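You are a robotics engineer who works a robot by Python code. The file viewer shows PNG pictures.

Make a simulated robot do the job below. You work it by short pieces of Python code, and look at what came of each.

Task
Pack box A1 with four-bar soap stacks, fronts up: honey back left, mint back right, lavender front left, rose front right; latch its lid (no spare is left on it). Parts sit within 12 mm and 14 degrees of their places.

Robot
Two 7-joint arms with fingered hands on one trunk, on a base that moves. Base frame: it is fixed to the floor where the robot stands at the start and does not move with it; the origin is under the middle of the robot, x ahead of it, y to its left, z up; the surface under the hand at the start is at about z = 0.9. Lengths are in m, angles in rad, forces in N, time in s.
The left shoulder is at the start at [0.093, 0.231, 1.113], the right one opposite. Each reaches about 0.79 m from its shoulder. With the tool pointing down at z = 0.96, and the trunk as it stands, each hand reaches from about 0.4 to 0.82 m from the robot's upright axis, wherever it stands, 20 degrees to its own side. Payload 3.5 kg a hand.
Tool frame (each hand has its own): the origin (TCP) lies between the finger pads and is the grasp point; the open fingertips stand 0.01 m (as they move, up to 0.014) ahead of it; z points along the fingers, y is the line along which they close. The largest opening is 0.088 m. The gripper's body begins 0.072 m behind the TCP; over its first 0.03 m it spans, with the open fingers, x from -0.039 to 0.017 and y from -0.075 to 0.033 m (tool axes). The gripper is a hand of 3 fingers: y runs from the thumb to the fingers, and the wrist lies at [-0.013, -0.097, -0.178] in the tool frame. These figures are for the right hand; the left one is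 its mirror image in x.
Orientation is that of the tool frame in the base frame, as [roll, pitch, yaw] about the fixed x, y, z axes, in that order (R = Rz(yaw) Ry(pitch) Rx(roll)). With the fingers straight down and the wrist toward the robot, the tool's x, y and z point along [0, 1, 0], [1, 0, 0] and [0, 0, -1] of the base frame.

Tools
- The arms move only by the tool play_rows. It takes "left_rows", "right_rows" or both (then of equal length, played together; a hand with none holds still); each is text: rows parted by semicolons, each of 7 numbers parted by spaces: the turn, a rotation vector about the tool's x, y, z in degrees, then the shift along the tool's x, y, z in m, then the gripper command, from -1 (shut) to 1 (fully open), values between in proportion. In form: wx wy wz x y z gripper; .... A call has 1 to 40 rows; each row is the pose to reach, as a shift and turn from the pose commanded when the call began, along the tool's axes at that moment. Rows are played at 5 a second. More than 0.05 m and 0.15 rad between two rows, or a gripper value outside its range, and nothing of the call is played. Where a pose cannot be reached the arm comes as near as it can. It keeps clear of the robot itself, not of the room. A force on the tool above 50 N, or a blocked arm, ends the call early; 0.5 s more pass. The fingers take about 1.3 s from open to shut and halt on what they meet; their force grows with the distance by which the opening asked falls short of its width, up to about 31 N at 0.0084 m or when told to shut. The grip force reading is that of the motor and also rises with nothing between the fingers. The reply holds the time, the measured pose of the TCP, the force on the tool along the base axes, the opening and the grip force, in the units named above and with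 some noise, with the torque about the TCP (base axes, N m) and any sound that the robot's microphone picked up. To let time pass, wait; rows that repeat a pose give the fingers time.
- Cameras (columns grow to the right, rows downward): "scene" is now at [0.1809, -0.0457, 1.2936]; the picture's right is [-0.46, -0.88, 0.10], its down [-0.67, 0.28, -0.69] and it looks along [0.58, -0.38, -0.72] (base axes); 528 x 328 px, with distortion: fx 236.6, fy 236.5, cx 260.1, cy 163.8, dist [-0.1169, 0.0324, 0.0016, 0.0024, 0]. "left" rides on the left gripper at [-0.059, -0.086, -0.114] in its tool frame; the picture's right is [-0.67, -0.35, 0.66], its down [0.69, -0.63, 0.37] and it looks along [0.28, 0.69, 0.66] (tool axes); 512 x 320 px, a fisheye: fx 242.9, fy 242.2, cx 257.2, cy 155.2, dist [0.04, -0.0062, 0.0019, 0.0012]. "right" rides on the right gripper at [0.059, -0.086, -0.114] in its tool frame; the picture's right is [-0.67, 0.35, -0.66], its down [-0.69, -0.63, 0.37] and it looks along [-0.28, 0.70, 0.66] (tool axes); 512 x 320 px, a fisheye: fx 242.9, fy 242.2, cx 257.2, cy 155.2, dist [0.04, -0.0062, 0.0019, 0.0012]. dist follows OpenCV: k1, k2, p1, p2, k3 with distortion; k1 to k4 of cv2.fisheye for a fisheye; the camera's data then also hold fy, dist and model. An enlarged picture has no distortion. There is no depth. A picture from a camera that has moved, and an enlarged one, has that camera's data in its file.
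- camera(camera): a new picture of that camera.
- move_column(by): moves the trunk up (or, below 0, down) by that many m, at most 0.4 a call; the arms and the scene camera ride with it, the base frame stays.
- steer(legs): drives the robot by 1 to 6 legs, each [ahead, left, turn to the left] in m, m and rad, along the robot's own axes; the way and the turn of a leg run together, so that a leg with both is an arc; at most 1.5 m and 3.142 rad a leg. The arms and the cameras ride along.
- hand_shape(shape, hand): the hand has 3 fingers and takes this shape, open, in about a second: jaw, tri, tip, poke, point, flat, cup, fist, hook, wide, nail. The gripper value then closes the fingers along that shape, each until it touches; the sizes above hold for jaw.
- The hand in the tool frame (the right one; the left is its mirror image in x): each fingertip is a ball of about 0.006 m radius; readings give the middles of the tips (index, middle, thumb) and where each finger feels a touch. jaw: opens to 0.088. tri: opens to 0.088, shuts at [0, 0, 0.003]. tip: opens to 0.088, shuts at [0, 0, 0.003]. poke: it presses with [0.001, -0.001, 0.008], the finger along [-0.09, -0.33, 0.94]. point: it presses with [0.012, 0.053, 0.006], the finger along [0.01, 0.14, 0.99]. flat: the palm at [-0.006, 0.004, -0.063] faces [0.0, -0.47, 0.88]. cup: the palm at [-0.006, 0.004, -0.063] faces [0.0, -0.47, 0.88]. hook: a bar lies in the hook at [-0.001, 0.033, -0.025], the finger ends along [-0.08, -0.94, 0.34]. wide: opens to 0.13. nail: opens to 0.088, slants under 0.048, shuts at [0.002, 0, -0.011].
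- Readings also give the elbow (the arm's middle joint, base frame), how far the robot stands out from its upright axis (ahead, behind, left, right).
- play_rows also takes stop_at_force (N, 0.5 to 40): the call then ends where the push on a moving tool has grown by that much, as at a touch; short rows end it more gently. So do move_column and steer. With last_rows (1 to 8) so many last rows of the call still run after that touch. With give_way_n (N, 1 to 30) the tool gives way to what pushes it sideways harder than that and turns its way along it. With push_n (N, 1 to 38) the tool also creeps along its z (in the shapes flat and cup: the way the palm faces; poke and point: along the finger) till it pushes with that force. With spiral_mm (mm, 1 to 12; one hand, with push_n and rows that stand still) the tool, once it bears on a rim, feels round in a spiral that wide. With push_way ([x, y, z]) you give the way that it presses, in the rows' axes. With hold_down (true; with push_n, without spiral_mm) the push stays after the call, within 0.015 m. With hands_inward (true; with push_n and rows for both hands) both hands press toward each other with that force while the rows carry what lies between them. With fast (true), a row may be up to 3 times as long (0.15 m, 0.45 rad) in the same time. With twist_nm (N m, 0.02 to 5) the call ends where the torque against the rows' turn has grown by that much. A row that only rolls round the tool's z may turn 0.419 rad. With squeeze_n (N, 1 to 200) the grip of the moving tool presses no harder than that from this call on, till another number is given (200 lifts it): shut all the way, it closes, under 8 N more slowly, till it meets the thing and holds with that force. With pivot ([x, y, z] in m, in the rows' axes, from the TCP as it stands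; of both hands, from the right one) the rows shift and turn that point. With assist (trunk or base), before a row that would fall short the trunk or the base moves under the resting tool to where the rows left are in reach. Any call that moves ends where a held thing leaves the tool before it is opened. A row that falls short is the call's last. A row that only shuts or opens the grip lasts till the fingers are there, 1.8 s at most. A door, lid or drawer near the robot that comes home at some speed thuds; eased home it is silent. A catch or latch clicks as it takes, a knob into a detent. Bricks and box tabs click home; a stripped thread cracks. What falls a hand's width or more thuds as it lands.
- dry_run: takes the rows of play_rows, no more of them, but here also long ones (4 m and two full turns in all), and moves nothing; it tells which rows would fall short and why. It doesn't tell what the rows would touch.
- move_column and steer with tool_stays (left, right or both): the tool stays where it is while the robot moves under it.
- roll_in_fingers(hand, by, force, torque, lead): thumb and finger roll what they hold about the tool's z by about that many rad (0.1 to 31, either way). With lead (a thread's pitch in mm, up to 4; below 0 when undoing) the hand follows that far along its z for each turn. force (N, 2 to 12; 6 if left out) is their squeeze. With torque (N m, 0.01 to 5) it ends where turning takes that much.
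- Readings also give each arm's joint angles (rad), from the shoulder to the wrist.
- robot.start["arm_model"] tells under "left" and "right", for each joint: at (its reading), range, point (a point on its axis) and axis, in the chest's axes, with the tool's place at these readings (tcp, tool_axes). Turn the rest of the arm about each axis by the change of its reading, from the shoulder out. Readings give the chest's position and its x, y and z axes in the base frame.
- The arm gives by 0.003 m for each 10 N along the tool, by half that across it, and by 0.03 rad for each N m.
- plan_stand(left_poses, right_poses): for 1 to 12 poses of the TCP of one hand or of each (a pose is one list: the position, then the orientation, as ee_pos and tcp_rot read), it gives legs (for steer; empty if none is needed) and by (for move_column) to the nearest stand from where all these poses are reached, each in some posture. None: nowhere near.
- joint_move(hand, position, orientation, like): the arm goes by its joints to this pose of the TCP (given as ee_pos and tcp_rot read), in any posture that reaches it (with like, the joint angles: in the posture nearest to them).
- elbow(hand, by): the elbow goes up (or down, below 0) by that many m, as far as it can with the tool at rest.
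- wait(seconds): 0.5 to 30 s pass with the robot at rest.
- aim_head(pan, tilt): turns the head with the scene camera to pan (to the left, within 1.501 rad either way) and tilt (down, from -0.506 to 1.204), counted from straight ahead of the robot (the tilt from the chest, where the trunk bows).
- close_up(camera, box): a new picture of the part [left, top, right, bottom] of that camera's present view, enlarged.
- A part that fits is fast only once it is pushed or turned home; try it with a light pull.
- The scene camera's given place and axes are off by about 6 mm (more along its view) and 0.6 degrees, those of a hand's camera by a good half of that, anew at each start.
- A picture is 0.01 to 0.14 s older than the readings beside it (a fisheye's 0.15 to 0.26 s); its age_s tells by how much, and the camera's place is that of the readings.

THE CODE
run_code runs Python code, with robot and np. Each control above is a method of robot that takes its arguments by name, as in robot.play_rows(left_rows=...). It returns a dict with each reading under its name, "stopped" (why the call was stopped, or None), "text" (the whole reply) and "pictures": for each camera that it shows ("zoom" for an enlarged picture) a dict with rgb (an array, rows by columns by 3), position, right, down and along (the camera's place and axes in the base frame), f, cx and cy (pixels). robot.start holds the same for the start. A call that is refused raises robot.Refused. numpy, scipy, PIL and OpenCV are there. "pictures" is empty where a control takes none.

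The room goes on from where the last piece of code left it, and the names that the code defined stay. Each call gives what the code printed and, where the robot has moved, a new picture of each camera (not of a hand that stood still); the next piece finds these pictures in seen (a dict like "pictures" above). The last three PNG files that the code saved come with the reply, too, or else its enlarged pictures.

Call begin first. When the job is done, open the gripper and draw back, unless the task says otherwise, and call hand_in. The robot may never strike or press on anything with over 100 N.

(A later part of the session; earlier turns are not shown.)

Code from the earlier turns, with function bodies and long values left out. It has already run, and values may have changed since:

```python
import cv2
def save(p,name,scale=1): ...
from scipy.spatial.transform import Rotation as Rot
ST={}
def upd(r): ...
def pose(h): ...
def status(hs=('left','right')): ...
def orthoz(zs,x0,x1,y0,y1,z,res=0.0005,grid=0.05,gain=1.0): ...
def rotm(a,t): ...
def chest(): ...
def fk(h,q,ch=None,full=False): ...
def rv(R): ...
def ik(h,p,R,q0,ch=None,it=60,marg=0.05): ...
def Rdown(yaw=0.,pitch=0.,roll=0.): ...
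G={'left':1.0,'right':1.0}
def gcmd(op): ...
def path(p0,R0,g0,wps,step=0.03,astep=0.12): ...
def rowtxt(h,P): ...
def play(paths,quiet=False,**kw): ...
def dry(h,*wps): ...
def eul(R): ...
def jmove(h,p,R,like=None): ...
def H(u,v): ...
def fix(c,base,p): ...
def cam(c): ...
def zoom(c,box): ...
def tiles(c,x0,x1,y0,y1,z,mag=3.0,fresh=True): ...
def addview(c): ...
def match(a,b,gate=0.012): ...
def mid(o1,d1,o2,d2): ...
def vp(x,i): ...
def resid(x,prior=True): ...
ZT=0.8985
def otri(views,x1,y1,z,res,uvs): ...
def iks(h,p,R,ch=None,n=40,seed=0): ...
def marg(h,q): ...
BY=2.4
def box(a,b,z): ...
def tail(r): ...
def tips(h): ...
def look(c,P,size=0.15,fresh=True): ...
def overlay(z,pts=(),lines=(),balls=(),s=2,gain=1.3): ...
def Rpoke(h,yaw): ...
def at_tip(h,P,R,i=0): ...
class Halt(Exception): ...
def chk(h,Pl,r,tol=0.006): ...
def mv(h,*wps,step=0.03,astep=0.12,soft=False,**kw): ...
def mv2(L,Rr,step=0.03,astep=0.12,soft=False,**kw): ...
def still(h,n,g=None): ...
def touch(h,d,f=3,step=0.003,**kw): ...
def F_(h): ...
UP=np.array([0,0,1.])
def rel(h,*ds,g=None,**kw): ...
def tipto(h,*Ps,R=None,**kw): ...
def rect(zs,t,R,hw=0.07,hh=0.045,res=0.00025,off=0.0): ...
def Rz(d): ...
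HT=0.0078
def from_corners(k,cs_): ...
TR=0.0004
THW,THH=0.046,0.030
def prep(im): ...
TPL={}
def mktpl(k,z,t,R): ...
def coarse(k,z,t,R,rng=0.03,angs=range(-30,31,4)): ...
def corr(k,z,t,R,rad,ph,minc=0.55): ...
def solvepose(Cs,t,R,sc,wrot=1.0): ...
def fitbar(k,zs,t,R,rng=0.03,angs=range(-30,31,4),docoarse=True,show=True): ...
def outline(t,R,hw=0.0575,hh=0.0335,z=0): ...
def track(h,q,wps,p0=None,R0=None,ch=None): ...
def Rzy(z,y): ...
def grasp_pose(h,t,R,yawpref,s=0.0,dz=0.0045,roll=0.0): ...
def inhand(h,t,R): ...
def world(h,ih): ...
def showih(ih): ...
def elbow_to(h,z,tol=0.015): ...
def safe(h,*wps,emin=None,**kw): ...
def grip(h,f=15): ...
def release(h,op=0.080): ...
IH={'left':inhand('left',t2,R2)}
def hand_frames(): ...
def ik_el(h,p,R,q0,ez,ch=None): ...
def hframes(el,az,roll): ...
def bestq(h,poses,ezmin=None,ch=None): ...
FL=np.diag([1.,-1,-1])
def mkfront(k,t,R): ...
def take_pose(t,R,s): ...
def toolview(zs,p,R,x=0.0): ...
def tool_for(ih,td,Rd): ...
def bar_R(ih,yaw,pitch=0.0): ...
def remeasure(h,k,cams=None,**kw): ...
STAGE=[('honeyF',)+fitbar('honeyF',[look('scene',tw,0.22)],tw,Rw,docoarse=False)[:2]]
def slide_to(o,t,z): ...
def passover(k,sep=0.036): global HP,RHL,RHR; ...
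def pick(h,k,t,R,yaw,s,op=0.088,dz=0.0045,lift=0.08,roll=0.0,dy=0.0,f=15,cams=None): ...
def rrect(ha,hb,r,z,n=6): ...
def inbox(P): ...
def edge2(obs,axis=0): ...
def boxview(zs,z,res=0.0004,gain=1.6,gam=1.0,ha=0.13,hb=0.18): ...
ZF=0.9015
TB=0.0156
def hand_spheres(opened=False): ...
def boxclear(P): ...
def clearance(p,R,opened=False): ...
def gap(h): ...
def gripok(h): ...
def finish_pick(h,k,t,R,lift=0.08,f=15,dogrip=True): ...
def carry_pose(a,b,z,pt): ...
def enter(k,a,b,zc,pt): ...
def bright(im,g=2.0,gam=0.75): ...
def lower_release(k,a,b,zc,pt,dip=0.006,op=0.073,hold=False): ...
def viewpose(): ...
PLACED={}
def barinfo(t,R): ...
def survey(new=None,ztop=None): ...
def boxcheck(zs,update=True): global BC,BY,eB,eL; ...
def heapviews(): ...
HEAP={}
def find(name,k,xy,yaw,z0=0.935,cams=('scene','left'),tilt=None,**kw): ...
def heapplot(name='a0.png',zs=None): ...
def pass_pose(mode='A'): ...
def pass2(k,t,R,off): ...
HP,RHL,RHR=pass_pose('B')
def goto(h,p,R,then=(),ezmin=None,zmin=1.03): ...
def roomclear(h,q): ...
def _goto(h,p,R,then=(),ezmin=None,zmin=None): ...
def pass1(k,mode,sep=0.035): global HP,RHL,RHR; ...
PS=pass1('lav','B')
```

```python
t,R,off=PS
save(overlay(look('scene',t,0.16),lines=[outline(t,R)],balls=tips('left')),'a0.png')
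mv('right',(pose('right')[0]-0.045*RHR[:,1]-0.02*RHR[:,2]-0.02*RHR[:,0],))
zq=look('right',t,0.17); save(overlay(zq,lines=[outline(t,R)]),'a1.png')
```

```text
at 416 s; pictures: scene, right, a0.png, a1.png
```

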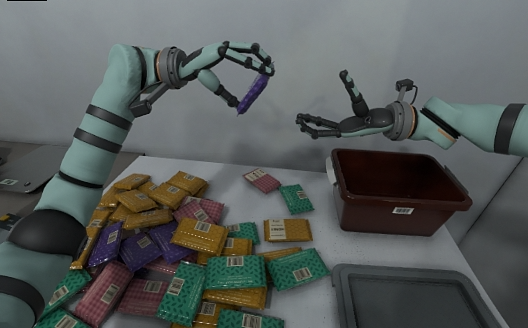

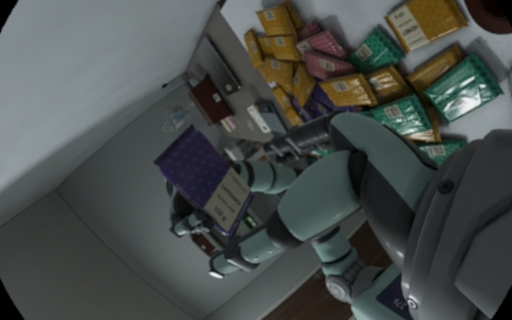

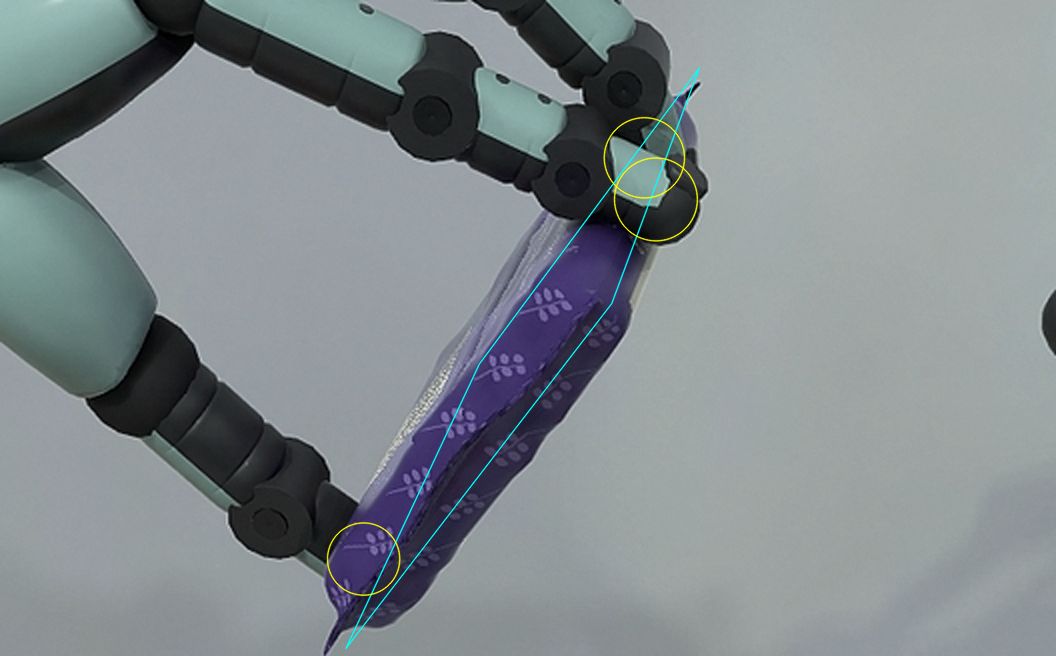

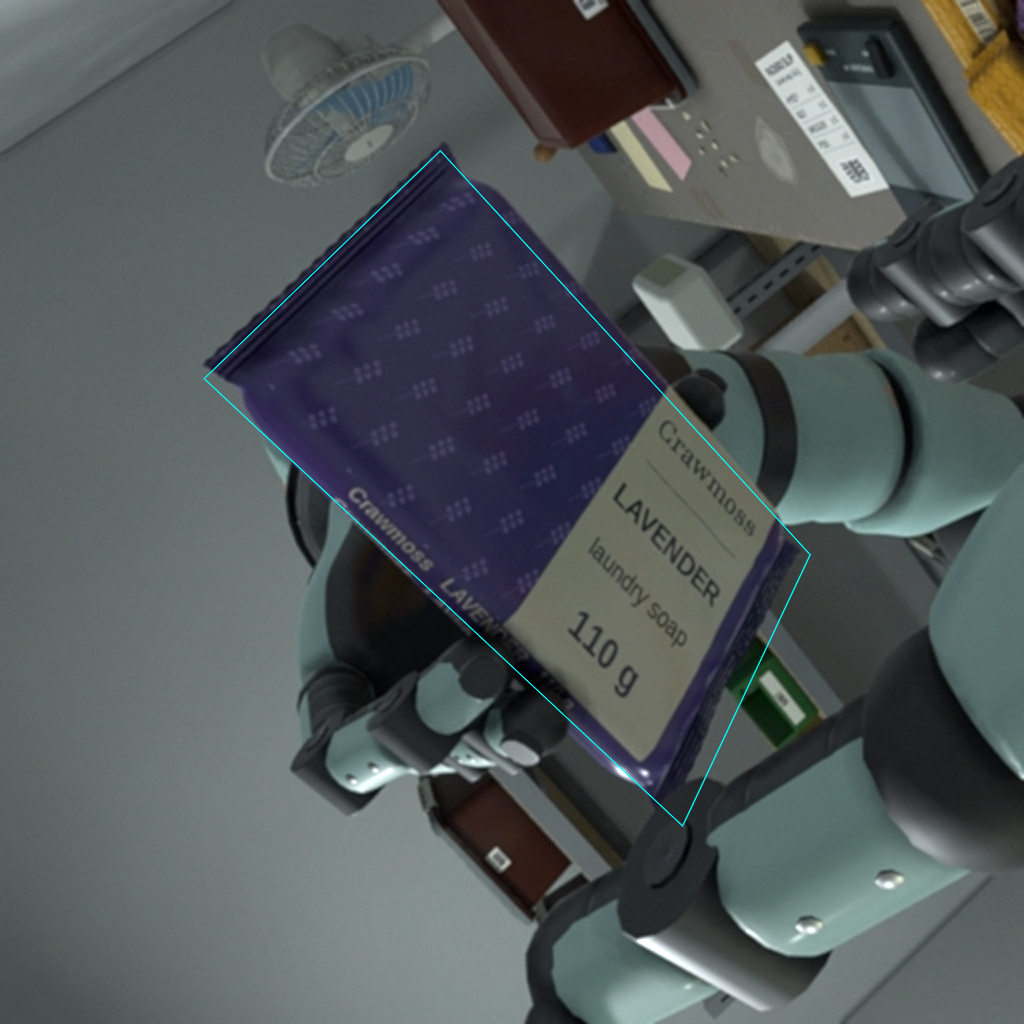

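```python
t=t-0.0018*R[:,0]+0.0012*R[:,2]
TPL['lavF']=rect([zq],t,R@FL,THW,THH,TR,off=HT); save(np.vstack([TPL['lavF'],TPL['roseF'],TPL['honeyF']]),'a1.png',1.5)
mv('right',(HP-0.08*RHR[:,2]+off*RHR[:,0],RHR))
pass2('lav',t,R,off); status()
```

```text
grip 0.0649 15.0 [[0.0048, 0.0412, 0.0038], [-0.0099, 0.0405, 0.0034], [0.0003, -0.0354, 0.0037]] [-0.7  1.1 -0.6]
   inliers [18]   in hand: t(mm) [-18.1  -0.4   5.6] u [-0.998  0.008 -0.055] v [0.007 1.    0.009] n [ 0.055  0.009 -0.998]
left p [ 0.6877 -0.2848  1.3007] x [0.99 0.05 0.14] y [-0.08 -0.59  0.81] z [ 0.13 -0.81 -0.58] F [0.7 0.4 0. ] op 0.0815 gf 0.1 elb [ 0.48  -0.057  1.128] q [ 1.45  0.59 -0.1   1.2   2.62 -1.63 -0.34]
right p [ 0.7313 -0.3483  1.2589] x [1.   0.   0.09] y [ 0.07  0.6  -0.8 ] z [-0.06  0.8   0.59] F [-0.1 -0.3  0. ] op 0.0649 gf 14.6 elb [ 0.528 -0.758  1.286] q [ 2.08  1.09 -1.86  1.58 -2.18 -0.78  1.31]
base [ 0.167  -0.4276  0.1605] chest [ 0.1854 -0.4245  1.1406] out [0.62, 0.265, 0.386, 0.463] trunk [-0.219, 0.236] t 431.9 stopped None
at 432 s; pictures: scene, right, left, a1.png
```

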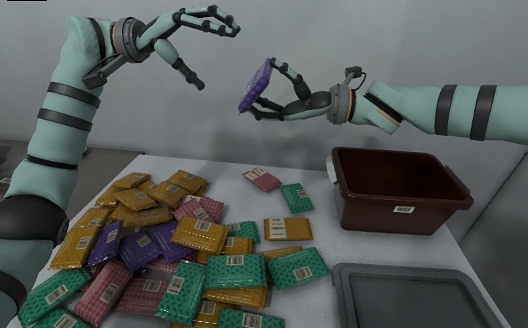

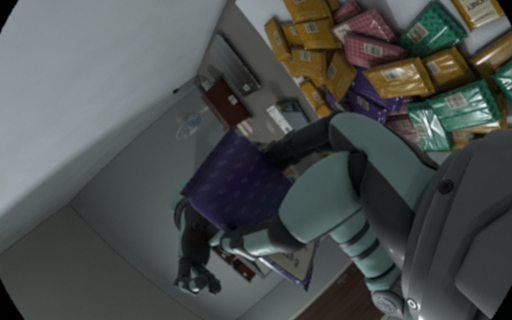

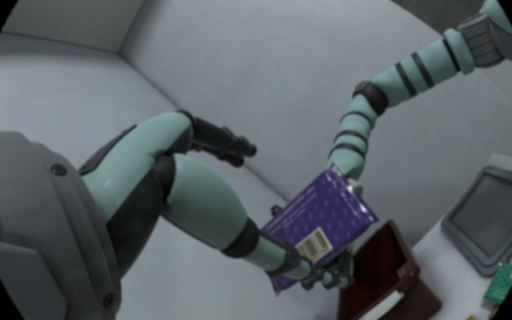

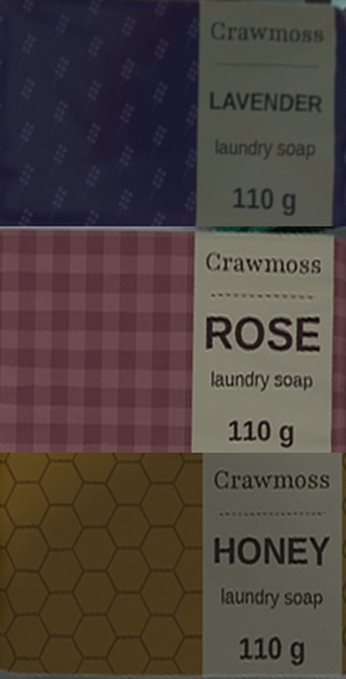

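```python
def shift_tpl(k,dx,dy): TPL[k]=cv2.warpAffine(TPL[k],np.float32([[1,0,dx],[0,1,dy]]),TPL[k].shape[1::-1],flags=cv2.INTER_CUBIC,borderMode=cv2.BORDER_REPLICATE)
shift_tpl('roseF',2.7,-2.3); shift_tpl('honeyF',-2.7,2.7)
def fix_y(h):
    f=np.array(ST[h+'_fingertips']); t,R=IH[h]; y=((f[0,1]+f[1,1])/2+f[2,1])/2+t[0]*R[1,0]/R[0,0]
    t[1]=0.5*(t[1]+y)
def enter(k,a,b,zc,pt):
    top=carry_pose(-0.03,b*0.8,1.105,0); midp=carry_pose(a*0.6,b*0.97,1.02,pt); low=carry_pose(a*0.85,b,zc+0.03,pt)
    goto('right',*top,then=[midp,low],ezmin=1.14)
    t,R=world('right',IH['right']); t,R,inl=fitbar(k,[look('right',t,0.15),look('scene',t,0.2)],t,R,docoarse=False,show=False); print('   inliers',inl,end='')
    if sum(inl)>=20: IH['right']=inhand('right',t,R)
    fix_y('right'); showih(IH['right'])
    if not gripok('right'): raise Halt('lost grip')
    W=[carry_pose(a*0.4,b*0.9,1.075,pt*0.7),carry_pose(a*0.6,b*0.97,max(1.02,zc+0.04),pt),carry_pose(a*0.85,b,zc+0.03,pt)]
    cl=[clearance(p,R) for p,R,_ in path(*pose('right'),0,W+[carry_pose(a,b,zc,pt)],0.01)]; mn={k_:min(c[k_] for c in cl) for k_ in cl[0]}; print('  min clear',mn)
    if min(mn.values())<1: raise Halt('too tight')
    mv('right',*W,step=0.02)
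goto('left',[0.62,-0.12,1.20],Rdown(-20))
upd(robot.aim_head(pan=-0.3,tilt=0.6))
enter('lavF',-0.034,0.057,ZF+0.025,30); status(['right'])
```

```text
(joint move refused, using rows)
Traceback (most recent call last):
  File "code75", line 20, in <module>
    enter('lavF',-0.034,0.057,ZF+0.025,30); status(['right'])
    ~~~~~^^^^^^^^^^^^^^^^^^^^^^^^^^^^^^^^^
  File "code75", line 9, in enter
    goto('right',*top,then=[midp,low],ezmin=1.14)
    ~~~~^^^^^^^^^^^^^^^^^^^^^^^^^^^^^^^^^^^^^^^^^
  File "code70", line 11, in goto
    if 'every row' not in d: raise Halt(d)
                             ^^^^^^^^^^^^^
Halt: right hand would fall short: row 2 (row 2: joint 3, 5 at its end (1 is at the shoulder); short by 0.109 m and 0.873 rad; another posture of the arm reaches the last pose; with assist the robot looks for a place from which the rows are in reach)
right fingertips at the last pose, as now bent (base frame): [[0.757, -0.7, 1.108], [0.754, -0.715, 1.108], [0.68, -0.698, 1.108]]
at 437 s; pictures: scene, left
```

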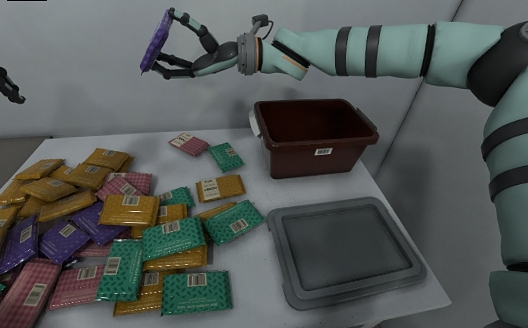

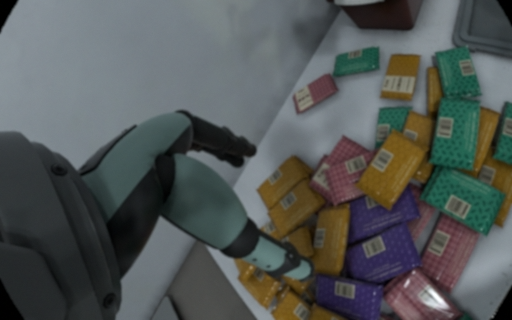

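```python
def _goto(h,p,R,then=(),ezmin=None,zmin=None):
    m,q,e=bestq(h,[(p,R)]+list(then),ezmin)
    if m<0.03: raise Halt(f'no posture for {h}: {m} {q}')
    q0=np.array(ST[h+'_joint angles']); cl=[roomclear(h,q0+(q-q0)*s) for s in np.linspace(0,1,14)]
    if min(cl)<min(0.02,cl[0]-0.004,cl[-1]-0.004) or cl[-1]<0.012: raise Halt(f'path {h}: clearances {np.round(cl,3)}')
    try: r=jmove(h,p,R,q)
    except robot.Refused:
        if abs(q-q0).max()<2.0: raise
        print('  (split joint move)',q0.round(1),q.round(1))
        for s in(1/3,2/3):
            qs=q0+(q-q0)*s; jmove(h,*fk(h,qs),qs)
        r=jmove(h,p,R,q)
    if 'leant' in r['text'] or not chk(h,(np.array(p),R),r,0.008): status([h]); raise Halt('goto short')
    return r
enter('lavF',-0.034,0.057,ZF+0.025,30); status(['right'])
```

```text
(split joint move) [ 2.1  1.1 -1.9  1.6 -2.2 -0.8  1.3] [ 1.7  1.3 -1.2  1.6  1.8 -1.5  1.4]
   inliers [20, 11]   in hand: t(mm) [-16.9   1.4   6.2] u [-1.    -0.011 -0.003] v [-0.011  1.     0.024] n [ 0.003  0.024 -1.   ]
  min clear {'thumb': 9, 'fing': 31, 'palm': 38, 'cam': 31, 'wrist': 65, 'flange': 39}
right p [ 0.8031 -0.5922  0.9621] x [-0.04  1.    0.01] y [ 0.88  0.04 -0.48] z [-0.48 -0.01 -0.88] F [-0.7  0.2 -1.1] op 0.0648 gf 14.7 elb [ 0.556 -0.763  1.179] q [ 1.58  0.98 -1.33  1.17  2.1  -1.68  1.15]
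base [ 0.167  -0.4276  0.1605] chest [ 0.1855 -0.4241  1.1434] out [0.672, 0.265, 0.543, 0.46] trunk [-0.22, 0.234] t 449.5 stopped None
at 450 s; pictures: scene, right, 678_zoom.png, 680_zoom.png
```

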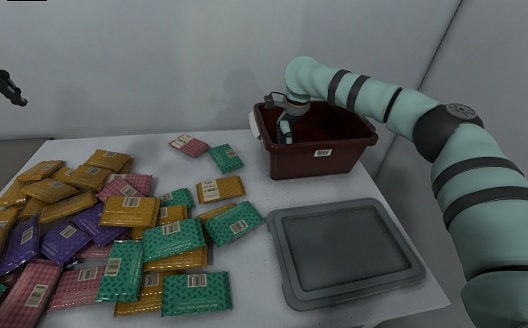

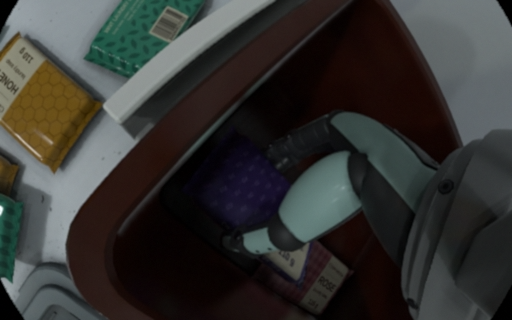

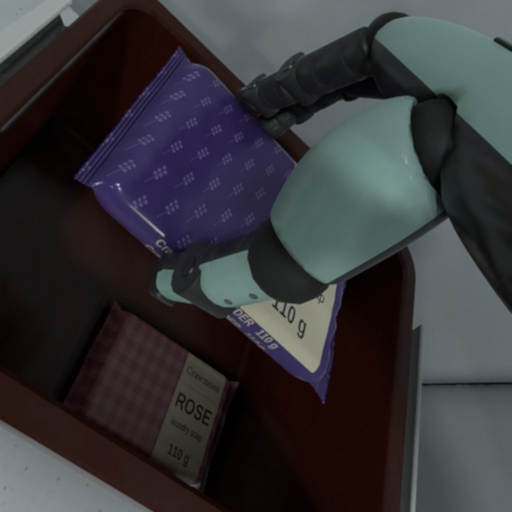

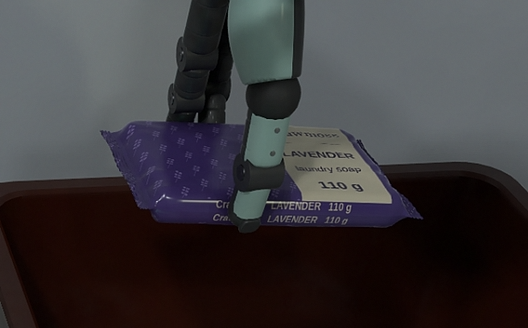

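```python
tw,Rw=lower_release('lavF',-0.034,0.057,ZF+0.025,30)
zs=survey((('FL',1),'lavF',box(-0.039,0.057,ZF+0.008),Rw)); boxcheck(zs)
def refit(key):
    k,t,R=PLACED[key]; t,R,inl=fitbar(k,[look('right',t,0.17,fresh=False)],t,R,rng=0.012,angs=range(-8,9,4),show=False); PLACED[key]=(k,t,R); print('  ',key,barinfo(t,R),inl)
refit(('FR',1))
```

```text
down: bar at [-0.0325  0.0566  0.0023] stopped [-1.2  1.3 -0.1] {'thumb': 6, 'fing': 31, 'palm': 39, 'cam': 34, 'wrist': 68, 'flange': 41} 
   ('FL', 1) a -37.4 b 56.3 h 15.1 yaw 3.9 tilt 4.3 print up [42]
   box: front -0.1037 back 0.1038 left 0.1416 -> shift a 0.0 b -0.5 yaw 0.11 (n 26)
   ('FR', 1) a -40.1 b -56.6 h 6.3 yaw 2.9 tilt 1.7 print up [51]
at 465 s; pictures: scene, right, a0.png
```

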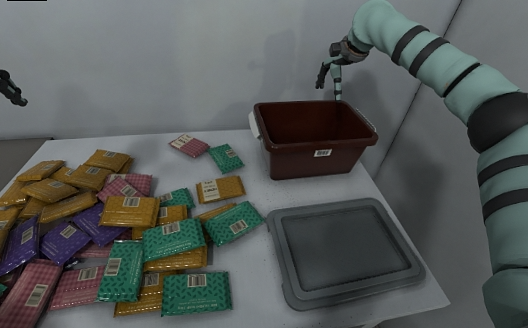

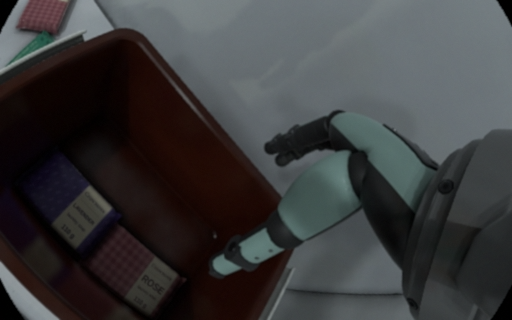

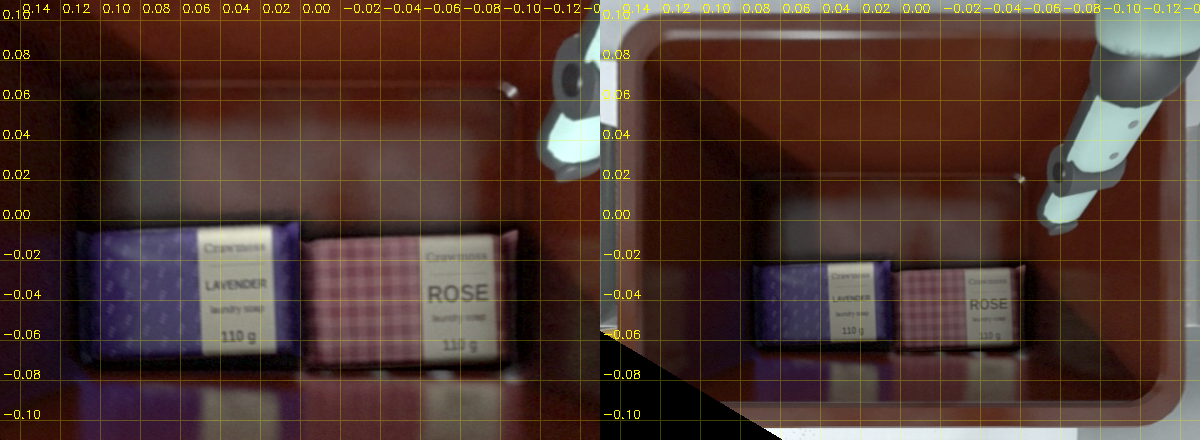

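```python
def stereo(k,zs,t,R):
    """pose from points triangulated between two views (independent of the template's scale)"""
    for it in range(2):
        Cs=[corr(k,z,*fitbar(k,[z],t,R,docoarse=False,show=False)[:2],0.002,20,0.6) for z in zs]
        D=[{(round(c[0],4),round(c[1],4)):c for c in C} for C in Cs]; ks=[x for x in D[0] if x in D[1]]
        if len(ks)<10: return t,R,0,0
        A=np.array([D[0][x] for x in ks]); B=np.array([D[1][x] for x in ks]); X,e=mid(A[0,3:6],A[:,6:9],B[0,3:6],B[:,6:9]); U=A[:,:3]; m=abs(e-np.median(e))<0.0006
        for _ in range(3):
            Xc,Uc=X[m].mean(0),U[m].mean(0); R=Rot.align_vectors(X[m]-Xc,U[m]-Uc)[0].as_matrix(); s=np.linalg.norm(X[m]-Xc)/np.linalg.norm(U[m]-Uc)
            d=np.linalg.norm(X-Xc-s*(U-Uc)@R.T,axis=1); m=d<max(0.0008,2.2*np.median(d))
        t=Xc-R@(Uc*[s,s,1]); return t,R,int(m.sum()),s
def twoviews(keys):
    Z={key:[look('right',PLACED[key][1],0.17)] for key in keys[:1]}
    for key in keys[1:]: Z[key]=[look('right',PLACED[key][1],0.17,fresh=False)]
    mv('right',(box(0.045,0.075,1.095),Rdown(BY+20,5))); cam('right')
    for key in keys: Z[key].append(look('right',PLACED[key][1],0.17,fresh=False))
    return Z
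Z=twoviews([('FL',1),('FR',1)])
for key in Z:
    k,t,R=PLACED[key]; t,R,n,s=stereo(k,Z[key],t,R); print(key,barinfo(t,R),n,round(s,4)); PLACED[key]=(k,t,R)
print([inbox(z['position']) for z in Z['FL',1]])
save(np.vstack([np.hstack([bright(rect([z],*PLACED[key][1:],0.07,0.045,off=HT),2.5) for z in Z[key]]) for key in Z]),'a0.png')
```

```text
('FL', 1) a -36.1 b 57.3 h 11.2 yaw 3.6 tilt 2.1 print up 36 1.0149
('FR', 1) a -40.1 b -56.6 h 6.3 yaw 2.9 tilt 1.7 print up 0 0
[array([-0.0505,  0.0124,  1.2161]), array([-0.0517,  0.1069,  1.2143])]
at 469 s; pictures: scene, right, a0.png
```

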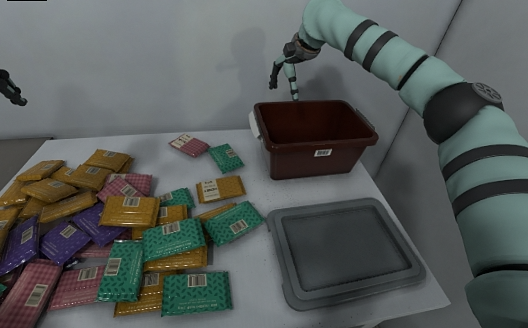

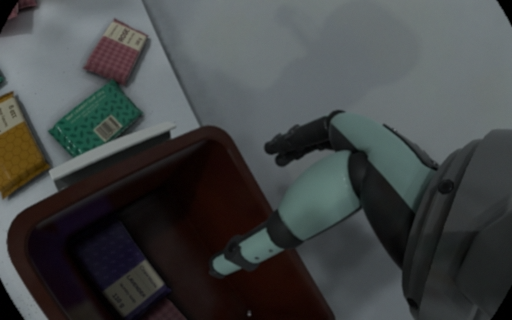

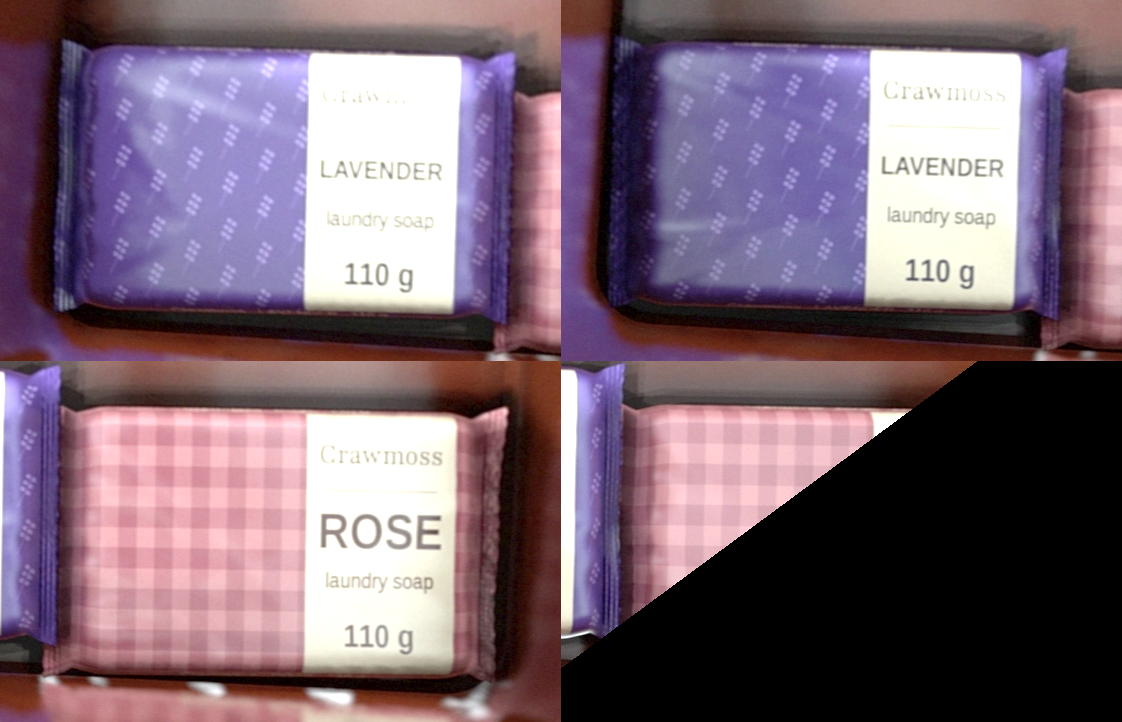

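```python
k,t,R=PLACED['FL',1]; zq=Z['FL',1][1]; t=slide_to(zq['position'],t+HT*R[:,2],ZF+0.0156)-HT*UP; R=Rz(np.degrees(np.arctan2(R[1,0],R[0,0]))-1.2); PLACED['FL',1]=(k,t,R); print(barinfo(t,R))
TPL['lavF']=rect([zq],t,R,THW,THH,TR,off=HT)
for P in([0.58,-0.62,0.915],[0.58,-0.70,0.915]):
    P=np.array(P)
    print('right',[(y,round(bestq('right',[(P+0.12*UP,Rdown(y)),(P,Rdown(y))],1.05)[0],2)) for y in(-80,-60,-45,-30,90,105,120,135)])
    print('left',[(y,round(bestq('left',[(P+0.12*UP,Rdown(y)),(P,Rdown(y))],1.10)[0],2)) for y in(-120,-100,-80,0,20)])
```

```text
a -35.9 b 57.0 h 7.8 yaw 2.4 tilt 0.0 print up
right [(-80, -1.06), (-60, -0.69), (-45, -0.34), (-30, -0.03), (90, 0.34), (105, 0.19), (120, 0.03), (135, -0.11)]
left [(-120, 0.22), (-100, 0.39), (-80, 0.45), (0, 0.21), (20, 0.08)]
right [(-80, -0.72), (-60, -0.28), (-45, -0.0), (-30, -0.03), (90, 0.19), (105, 0.03), (120, -0.14), (135, -0.24)]
left [(-120, -9), (-100, -0.05), (-80, 0.13), (0, -0.16), (20, -9)]
at 469 s; pictures: none, as the robot has not moved
```

```python
mv('right',([0.76,-0.68,1.17],Rdown(10))); goto('right',[0.66,-0.80,1.18],Rdown(20))
upd(robot.aim_head(pan=-0.1,tilt=0.75))
k,t,R=STAGE[0]; t,R,_=fitbar(k,[look('scene',t,0.22),look('left',t,0.18)],t,R,rng=0.01,angs=range(-4,5,4))
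pg,Rg=grasp_pose('left',t,R,10,0.003)
goto('left',pg+0.17*UP,Rg,then=[(pg,Rg)],ezmin=1.12)
pick('left',k,t,R,10,0.003,op=0.078,lift=0.09); STAGE.pop()
def setdown(h,k,td,yaw,op=0.078,ezmin=1.12):
    p,R=tool_for(IH[h],td,bar_R(IH[h],yaw))
    goto(h,p+0.14*UP,R,then=[(p,R)],ezmin=ezmin); safe(h,(p+0.015*UP,R))
    r=mv(h,(p-0.004*UP,R),step=0.003,stop_at_force=2.5,soft=True,quiet=True); print('  down',(pose(h)[0]-p).round(4),bool(r['stopped']))
    tw,Rw=world(h,IH[h]); release(h,op); rel(h,0.01*UP,0.03*UP,0.06*UP,0.10*UP,0.14*UP); return tw,Rw
rel('left',0.03*UP,0.06*UP,0.09*UP)
tw,Rw=setdown('left',k,[0.548,-0.615,ZT+0.0055+0.008],-100)
goto('left',[0.62,-0.15,1.18],Rdown(-25))
t,R,_=fitbar(k,[look('scene',tw,0.22)],tw,Rw,rng=0.01,angs=range(-4,5,4)); STAGE.append((k,t,R))
```

```text
honeyF: t [ 0.7303 -0.4157  0.9055] yaw 99.9 n [-0.  0.  1.] inl [49, 53] [0.93, 0.87]
honeyF: t [ 0.73   -0.4148  0.9057] yaw 99.9 n [0. 0. 1.] inl [29, 34] 
  at grasp, off (tool mm) [-0.4  0.1  0.3] [ 0.6  0.1 -0.3]  
  grip 0.0679 15.1 [[-0.005, 0.0377, 0.0039], [0.0095, 0.0389, 0.0028], [0.0001, -0.0382, 0.0029]] [-0.  -0.6 -0.7]
   inliers [32, 21]   in hand: t(mm) [-2.9 -0.1  4.7] u [ 1.     0.005 -0.003] v [ 0.005 -1.     0.001] n [-0.003 -0.001 -1.   ]
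Traceback (most recent call last):
  File "code80", line 14, in <module>
    tw,Rw=setdown('left',k,[0.548,-0.615,ZT+0.0055+0.008],-100)
          ~~~~~~~^^^^^^^^^^^^^^^^^^^^^^^^^^^^^^^^^^^^^^^^^^^^^^
  File "code80", line 10, in setdown
    goto(h,p+0.14*UP,R,then=[(p,R)],ezmin=ezmin); safe(h,(p+0.015*UP,R))
    ~~~~^^^^^^^^^^^^^^^^^^^^^^^^^^^^^^^^^^^^^^^^
  File "code70", line 5, in goto
    try: return _goto(h,p,R,then,ezmin,zmin)
                ~~~~~^^^^^^^^^^^^^^^^^^^^^^^
  File "code76", line 6, in _goto
    if min(cl)<min(0.02,cl[0]-0.004,cl[-1]-0.004) or cl[-1]<0.012: raise Halt(f'path {h}: clearances {np.round(cl,3)}')
                                                                   ^^^^^^^^^^^^^^^^^^^^^^^^^^^^^^^^^^^^^^^^^^^^^^^^^^^^
Halt: path left: clearances [0.038 0.022 0.012 0.015 0.008 0.017 0.011 0.006 0.017 0.03  0.044 0.06  0.073 0.082]
at 490 s; pictures: scene, right, left, 719_zoom.png, 724_zoom.png, 726_zoom.png
```

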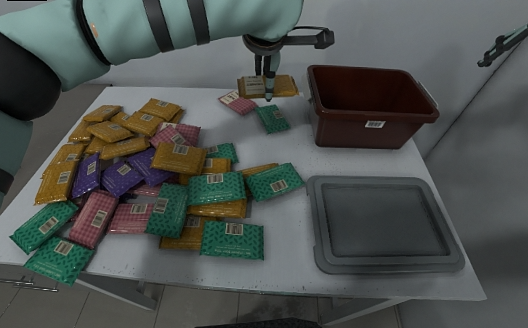

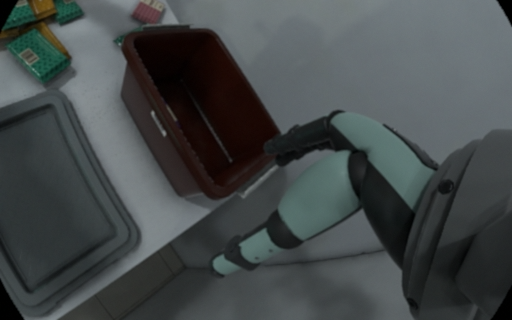

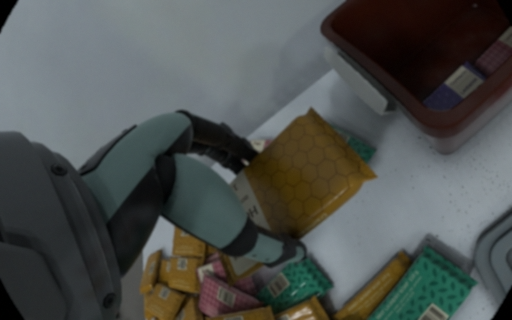

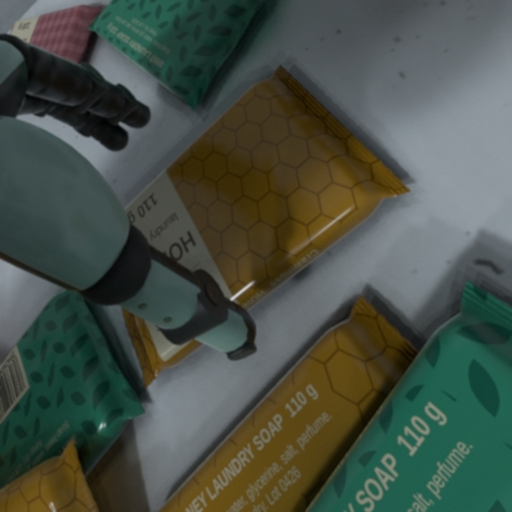

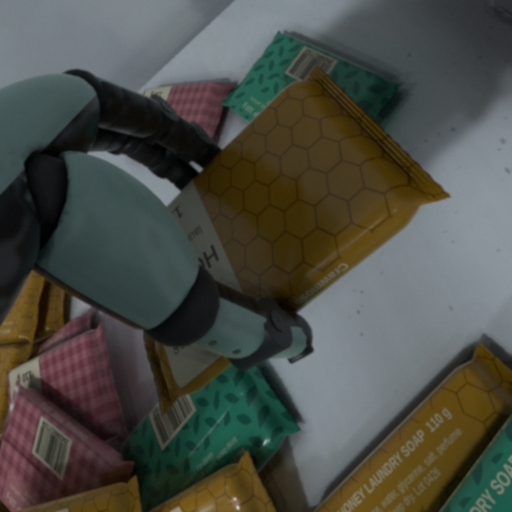

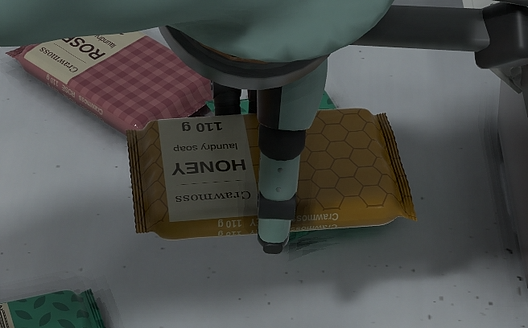

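```python
mv('left',([0.64,-0.42,1.12],Rdown(-20)))
tw,Rw=setdown('left',k,[0.548,-0.615,ZT+0.0055+0.008],-100)
mv('left',([0.56,-0.52,1.13],Rdown(-80)))
goto('left',[0.62,-0.15,1.18],Rdown(-25))
t,R,_=fitbar(k,[look('scene',tw,0.22)],tw,Rw,rng=0.01,angs=range(-4,5,4))
pg,Rg=grasp_pose('right',t,R,80,-0.008)
goto('right',pg+0.15*UP,Rg,then=[(pg,Rg)],ezmin=1.08)
pick('right',k,t,R,80,-0.008,op=0.084,lift=0.09)
rel('right',0.03*UP,0.06*UP,0.09*UP,0.12*UP)
```

```text
down [ 0.0006 -0.0013  0.0013] True
honeyF: t [ 0.5487 -0.6154  0.9137] yaw -10.6 n [ 0. -0.  1.] inl [38] [0.88]
honeyF: t [ 0.5488 -0.615   0.9146] yaw -10.6 n [ 0. -0.  1.] inl [37, 44] 
  at grasp, off (tool mm) [-0.4  1.6 -1.1] [0.4 0.3 0.7]  
  grip 0.0641 15.5 [[0.0049, 0.0384, 0.0041], [-0.0084, 0.039, 0.003], [-0.0004, -0.0373, 0.0029]] [-0.2  0.3  0.5]
   inliers [34, 34]   in hand: t(mm) [7.8 0.7 6.7] u [-1.     0.003 -0.028] v [ 0.003  1.    -0.004] n [ 0.028 -0.004 -1.   ]
at 515 s; pictures: scene, right, left, 745_zoom.png, 750_zoom.png, 752_zoom.png
```

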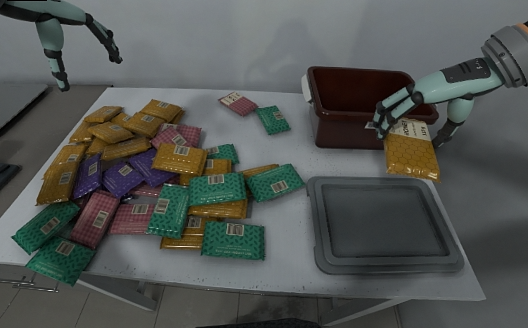

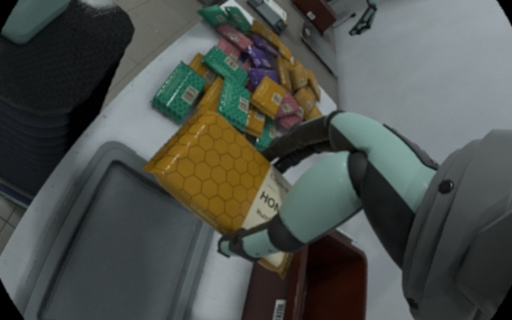

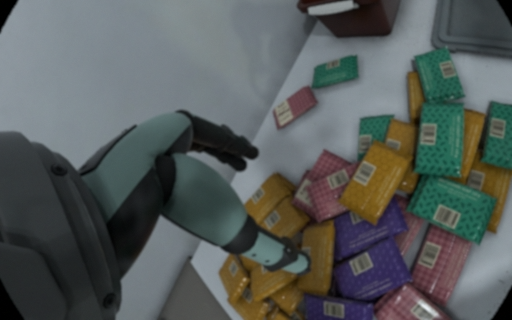

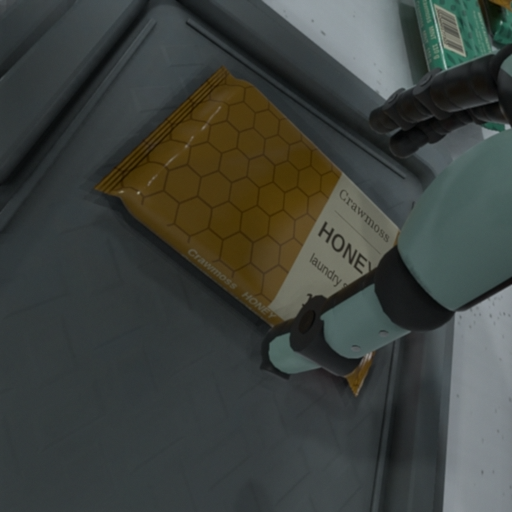

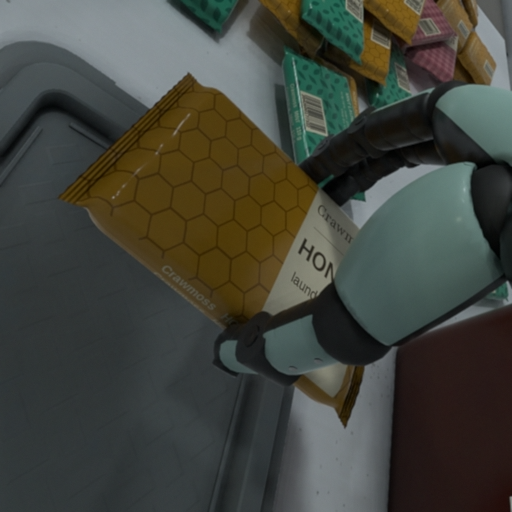

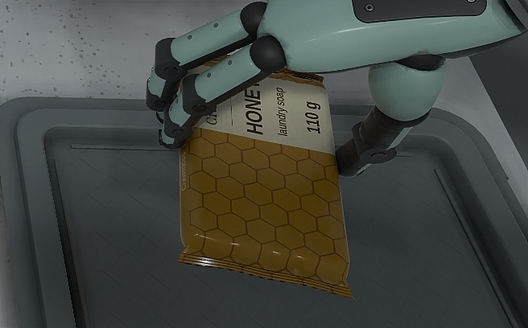

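```python
def clear_f(p,R,opened=True):
    n,c,r=hand_spheres(opened); d=boxclear(p+c@R.T)-r; n=np.array(n); return {k:d[n==k].min() for k in set(n)}
def plan_back(b,layer,amax=0.0375):
    best=None
    for pt in range(0,-15,-2):
        p,R=carry_pose(0.03,b,0,pt); low=(p+R@[0,-0.0425,0.003])[2]-0.0075
        zc=ZF+layer*TB+0.0015-low
        p,R=carry_pose(0.03,b,zc,pt); a=min(amax,0.03+clear_f(p,R)['fing']-0.0012)
        c=clear_f(*carry_pose(a,b,zc,pt))
        if min(c['cam'],c['flange'],c['wrist'])>0.006 and (best is None or a>best[0]+0.0003): best=(a,zc,pt)
    print('  back plan',np.round(best,4)); return best
def enter(k,a,b,zc,pt,replan=None):
    top=carry_pose(-0.03,b*0.8,1.105,0); midp=carry_pose(a*0.6,b*0.97,1.02,pt); low=carry_pose(a*0.85,b,zc+0.03,pt)
    goto('right',*top,then=[midp,low],ezmin=1.14)
    t,R=world('right',IH['right']); t,R,inl=fitbar(k,[look('right',t,0.15),look('scene',t,0.2)],t,R,docoarse=False,show=False); print('   inliers',inl,end='')
    if sum(inl)>=20: IH['right']=inhand('right',t,R)
    fix_y('right'); showih(IH['right'])
    if not gripok('right'): raise Halt('lost grip')
    if replan: a,zc,pt=replan()
    if a<0: W=[carry_pose(a*0.4,b*0.9,1.075,pt*0.7),carry_pose(a*0.6,b*0.97,max(1.02,zc+0.04),pt),carry_pose(a*0.85,b,zc+0.03,pt)]
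    else: W=[carry_pose(a-0.006,b*0.9,1.08,pt*0.5),carry_pose(a-0.003,b*0.97,max(1.02,zc+0.04),pt),carry_pose(a-0.001,b,zc+0.025,pt)]
    cl=[clearance(p,R) for p,R,_ in path(*pose('right'),0,W+[carry_pose(a,b,zc,pt)],0.01)]; mn={k_:min(c[k_] for c in cl) for k_ in cl[0]}; print('  min clear',mn)
    if min(mn.values())<1: raise Halt('too tight')
    mv('right',*W,step=0.02); return a,zc,pt
def put_back(k,side,layer,b=None):
    b=b or (0.057 if side=='L' else -0.057)
    a,zc,pt=enter(k,0.03,b,ZF+layer*TB+0.01,0,replan=lambda:plan_back(b,layer))
    tw,Rw=lower_release(k,a,b,zc,pt,dip=0.0)
    zs=survey((('B'+side,layer),k,box(a+0.002,b,ZF+(layer-0.5)*TB),Rw)); boxcheck(zs); refit(('F'+side,layer))
mv('right',([0.62,-0.62,1.14],Rdown(40)))
upd(robot.aim_head(pan=-0.3,tilt=0.6))
put_back('honeyF','L',1)
```

```text
inliers [38, 33]   in hand: t(mm) [6.  1.1 7.5] u [-0.999 -0.002 -0.036] v [-0.002  1.     0.008] n [ 0.036  0.008 -0.999]
  back plan [ 0.0276  0.9237 -2.    ]
  min clear {'thumb': 60, 'fing': 3, 'palm': 30, 'cam': 7, 'wrist': 19, 'flange': 23}
  down: bar at [0.0256 0.0566 0.0037] stopped [ 0.4  1.2 -0.3] {'thumb': 52, 'fing': 3, 'palm': 32, 'cam': 10, 'wrist': 23, 'flange': 22} 
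   ('BL', 1) a 39.0 b 53.0 h 7.7 yaw 3.5 tilt 1.0 print up [39]
   box: front -0.1038 back 0.1029 left 0.1420 -> shift a -0.5 b -0.4 yaw 0.34 (n 27)
   ('FL', 1) a -36.8 b 58.1 h 6.1 yaw 2.6 tilt 2.6 print up [41]
at 530 s; pictures: scene, right, a0.png
```

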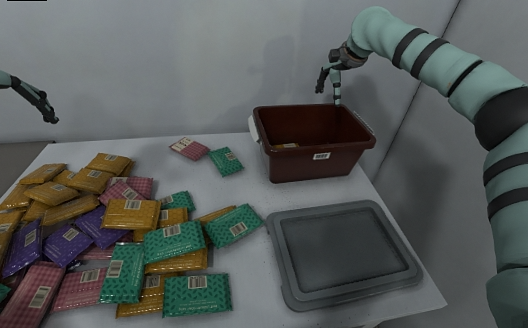

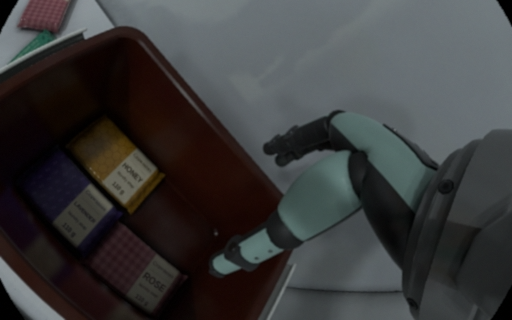

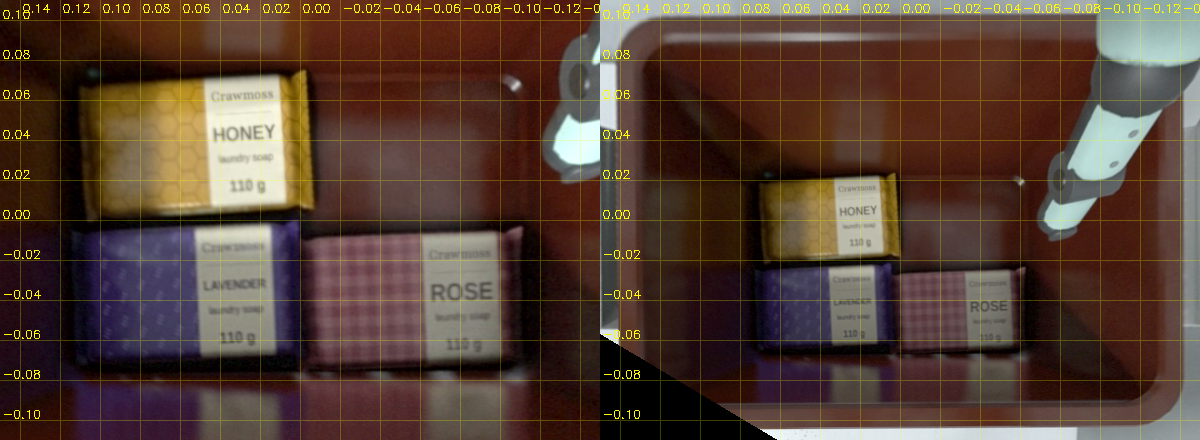

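```python
def right_park(): 
    if pose('right')[0][0]>0.78: mv('right',([0.76,-0.70,1.15],Rdown(10)))
right_park()
goto('left',[0.64,-0.28,1.19],Rdown(-5))
upd(robot.aim_head(pan=0.1,tilt=0.85)); cam('scene'); cam('left')
find('mintC','mint',(0.585,-0.32),107); find('mintA','mint',(0.609,-0.44),-65); find('mintB','mint',(0.477,-0.368),90); find('honeyA','honey',(0.666,-0.221),87)
def bar_sdf(P,t,R):
    q=np.abs((P-t)@R)-np.array([0.052,0.0335,0.0078])+0.004
    return np.linalg.norm(q.clip(0),axis=1)+np.minimum(q.max(1),0)-0.004
def finger_room(name,yaw,s,op=0.082,dz=0.0045,dy=0.0,h='left',roll=0.0):
    k,t,R=HEAP[name]; p,Rt=grasp_pose(h,t,R,yaw,s,dz,roll); p=p+dy*Rt[:,1]; m=1 if h=='right' else -1; e=op/2+0.006
    S=np.array([[0,-e,0.003],[0,-e-0.002,-0.012],[0.005*m,e,0.003],[-0.009*m,e,0.003],[-0.009*m,e+0.005,-0.007],[0.005*m,e+0.001,-0.007]]); P=p+S@Rt.T; out={}
    for n,(k2,t2,R2) in HEAP.items():
        if n!=name:
            d=bar_sdf(P,t2,R2)-0.0065
            if d.min()<0.006: out[n]=(round(d[:2].min()*1000,1),round(d[2:].min()*1000,1))
    return 'thumb/fingers mm',out,'tip z',P[[0,2,3],2].round(3)
print(finger_room('mintC',15,-0.019))
HS=tiles('scene',0.40,0.96,-0.50,0.16,0.93,mag=2.8)[1]; heapplot()
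```

```text
mintC mint: t [ 0.5822 -0.3211  0.9372] yaw 101.4 n [-0. -0.  1.] inl [47, 52] [0.79, 0.73]
mintA mint: t [ 0.62   -0.4424  0.9211] yaw -64.1 n [-0. -0.  1.] inl [50, 54] [0.84, 0.85]
mintB mint: t [ 0.4833 -0.3671  0.9142] yaw 91.7 n [ 0.01 -0.19  0.98] inl [48, 54] [0.66, 0.49]
honeyA honey: t [ 0.6516 -0.2252  0.9432] yaw 87.3 n [-0.16 -0.1   0.98] inl [22, 0] [0.46, 0.24]
('thumb/fingers mm', {}, 'tip z', array([0.939, 0.939, 0.939]))
at 535 s; pictures: scene, right, left, a0.png
```

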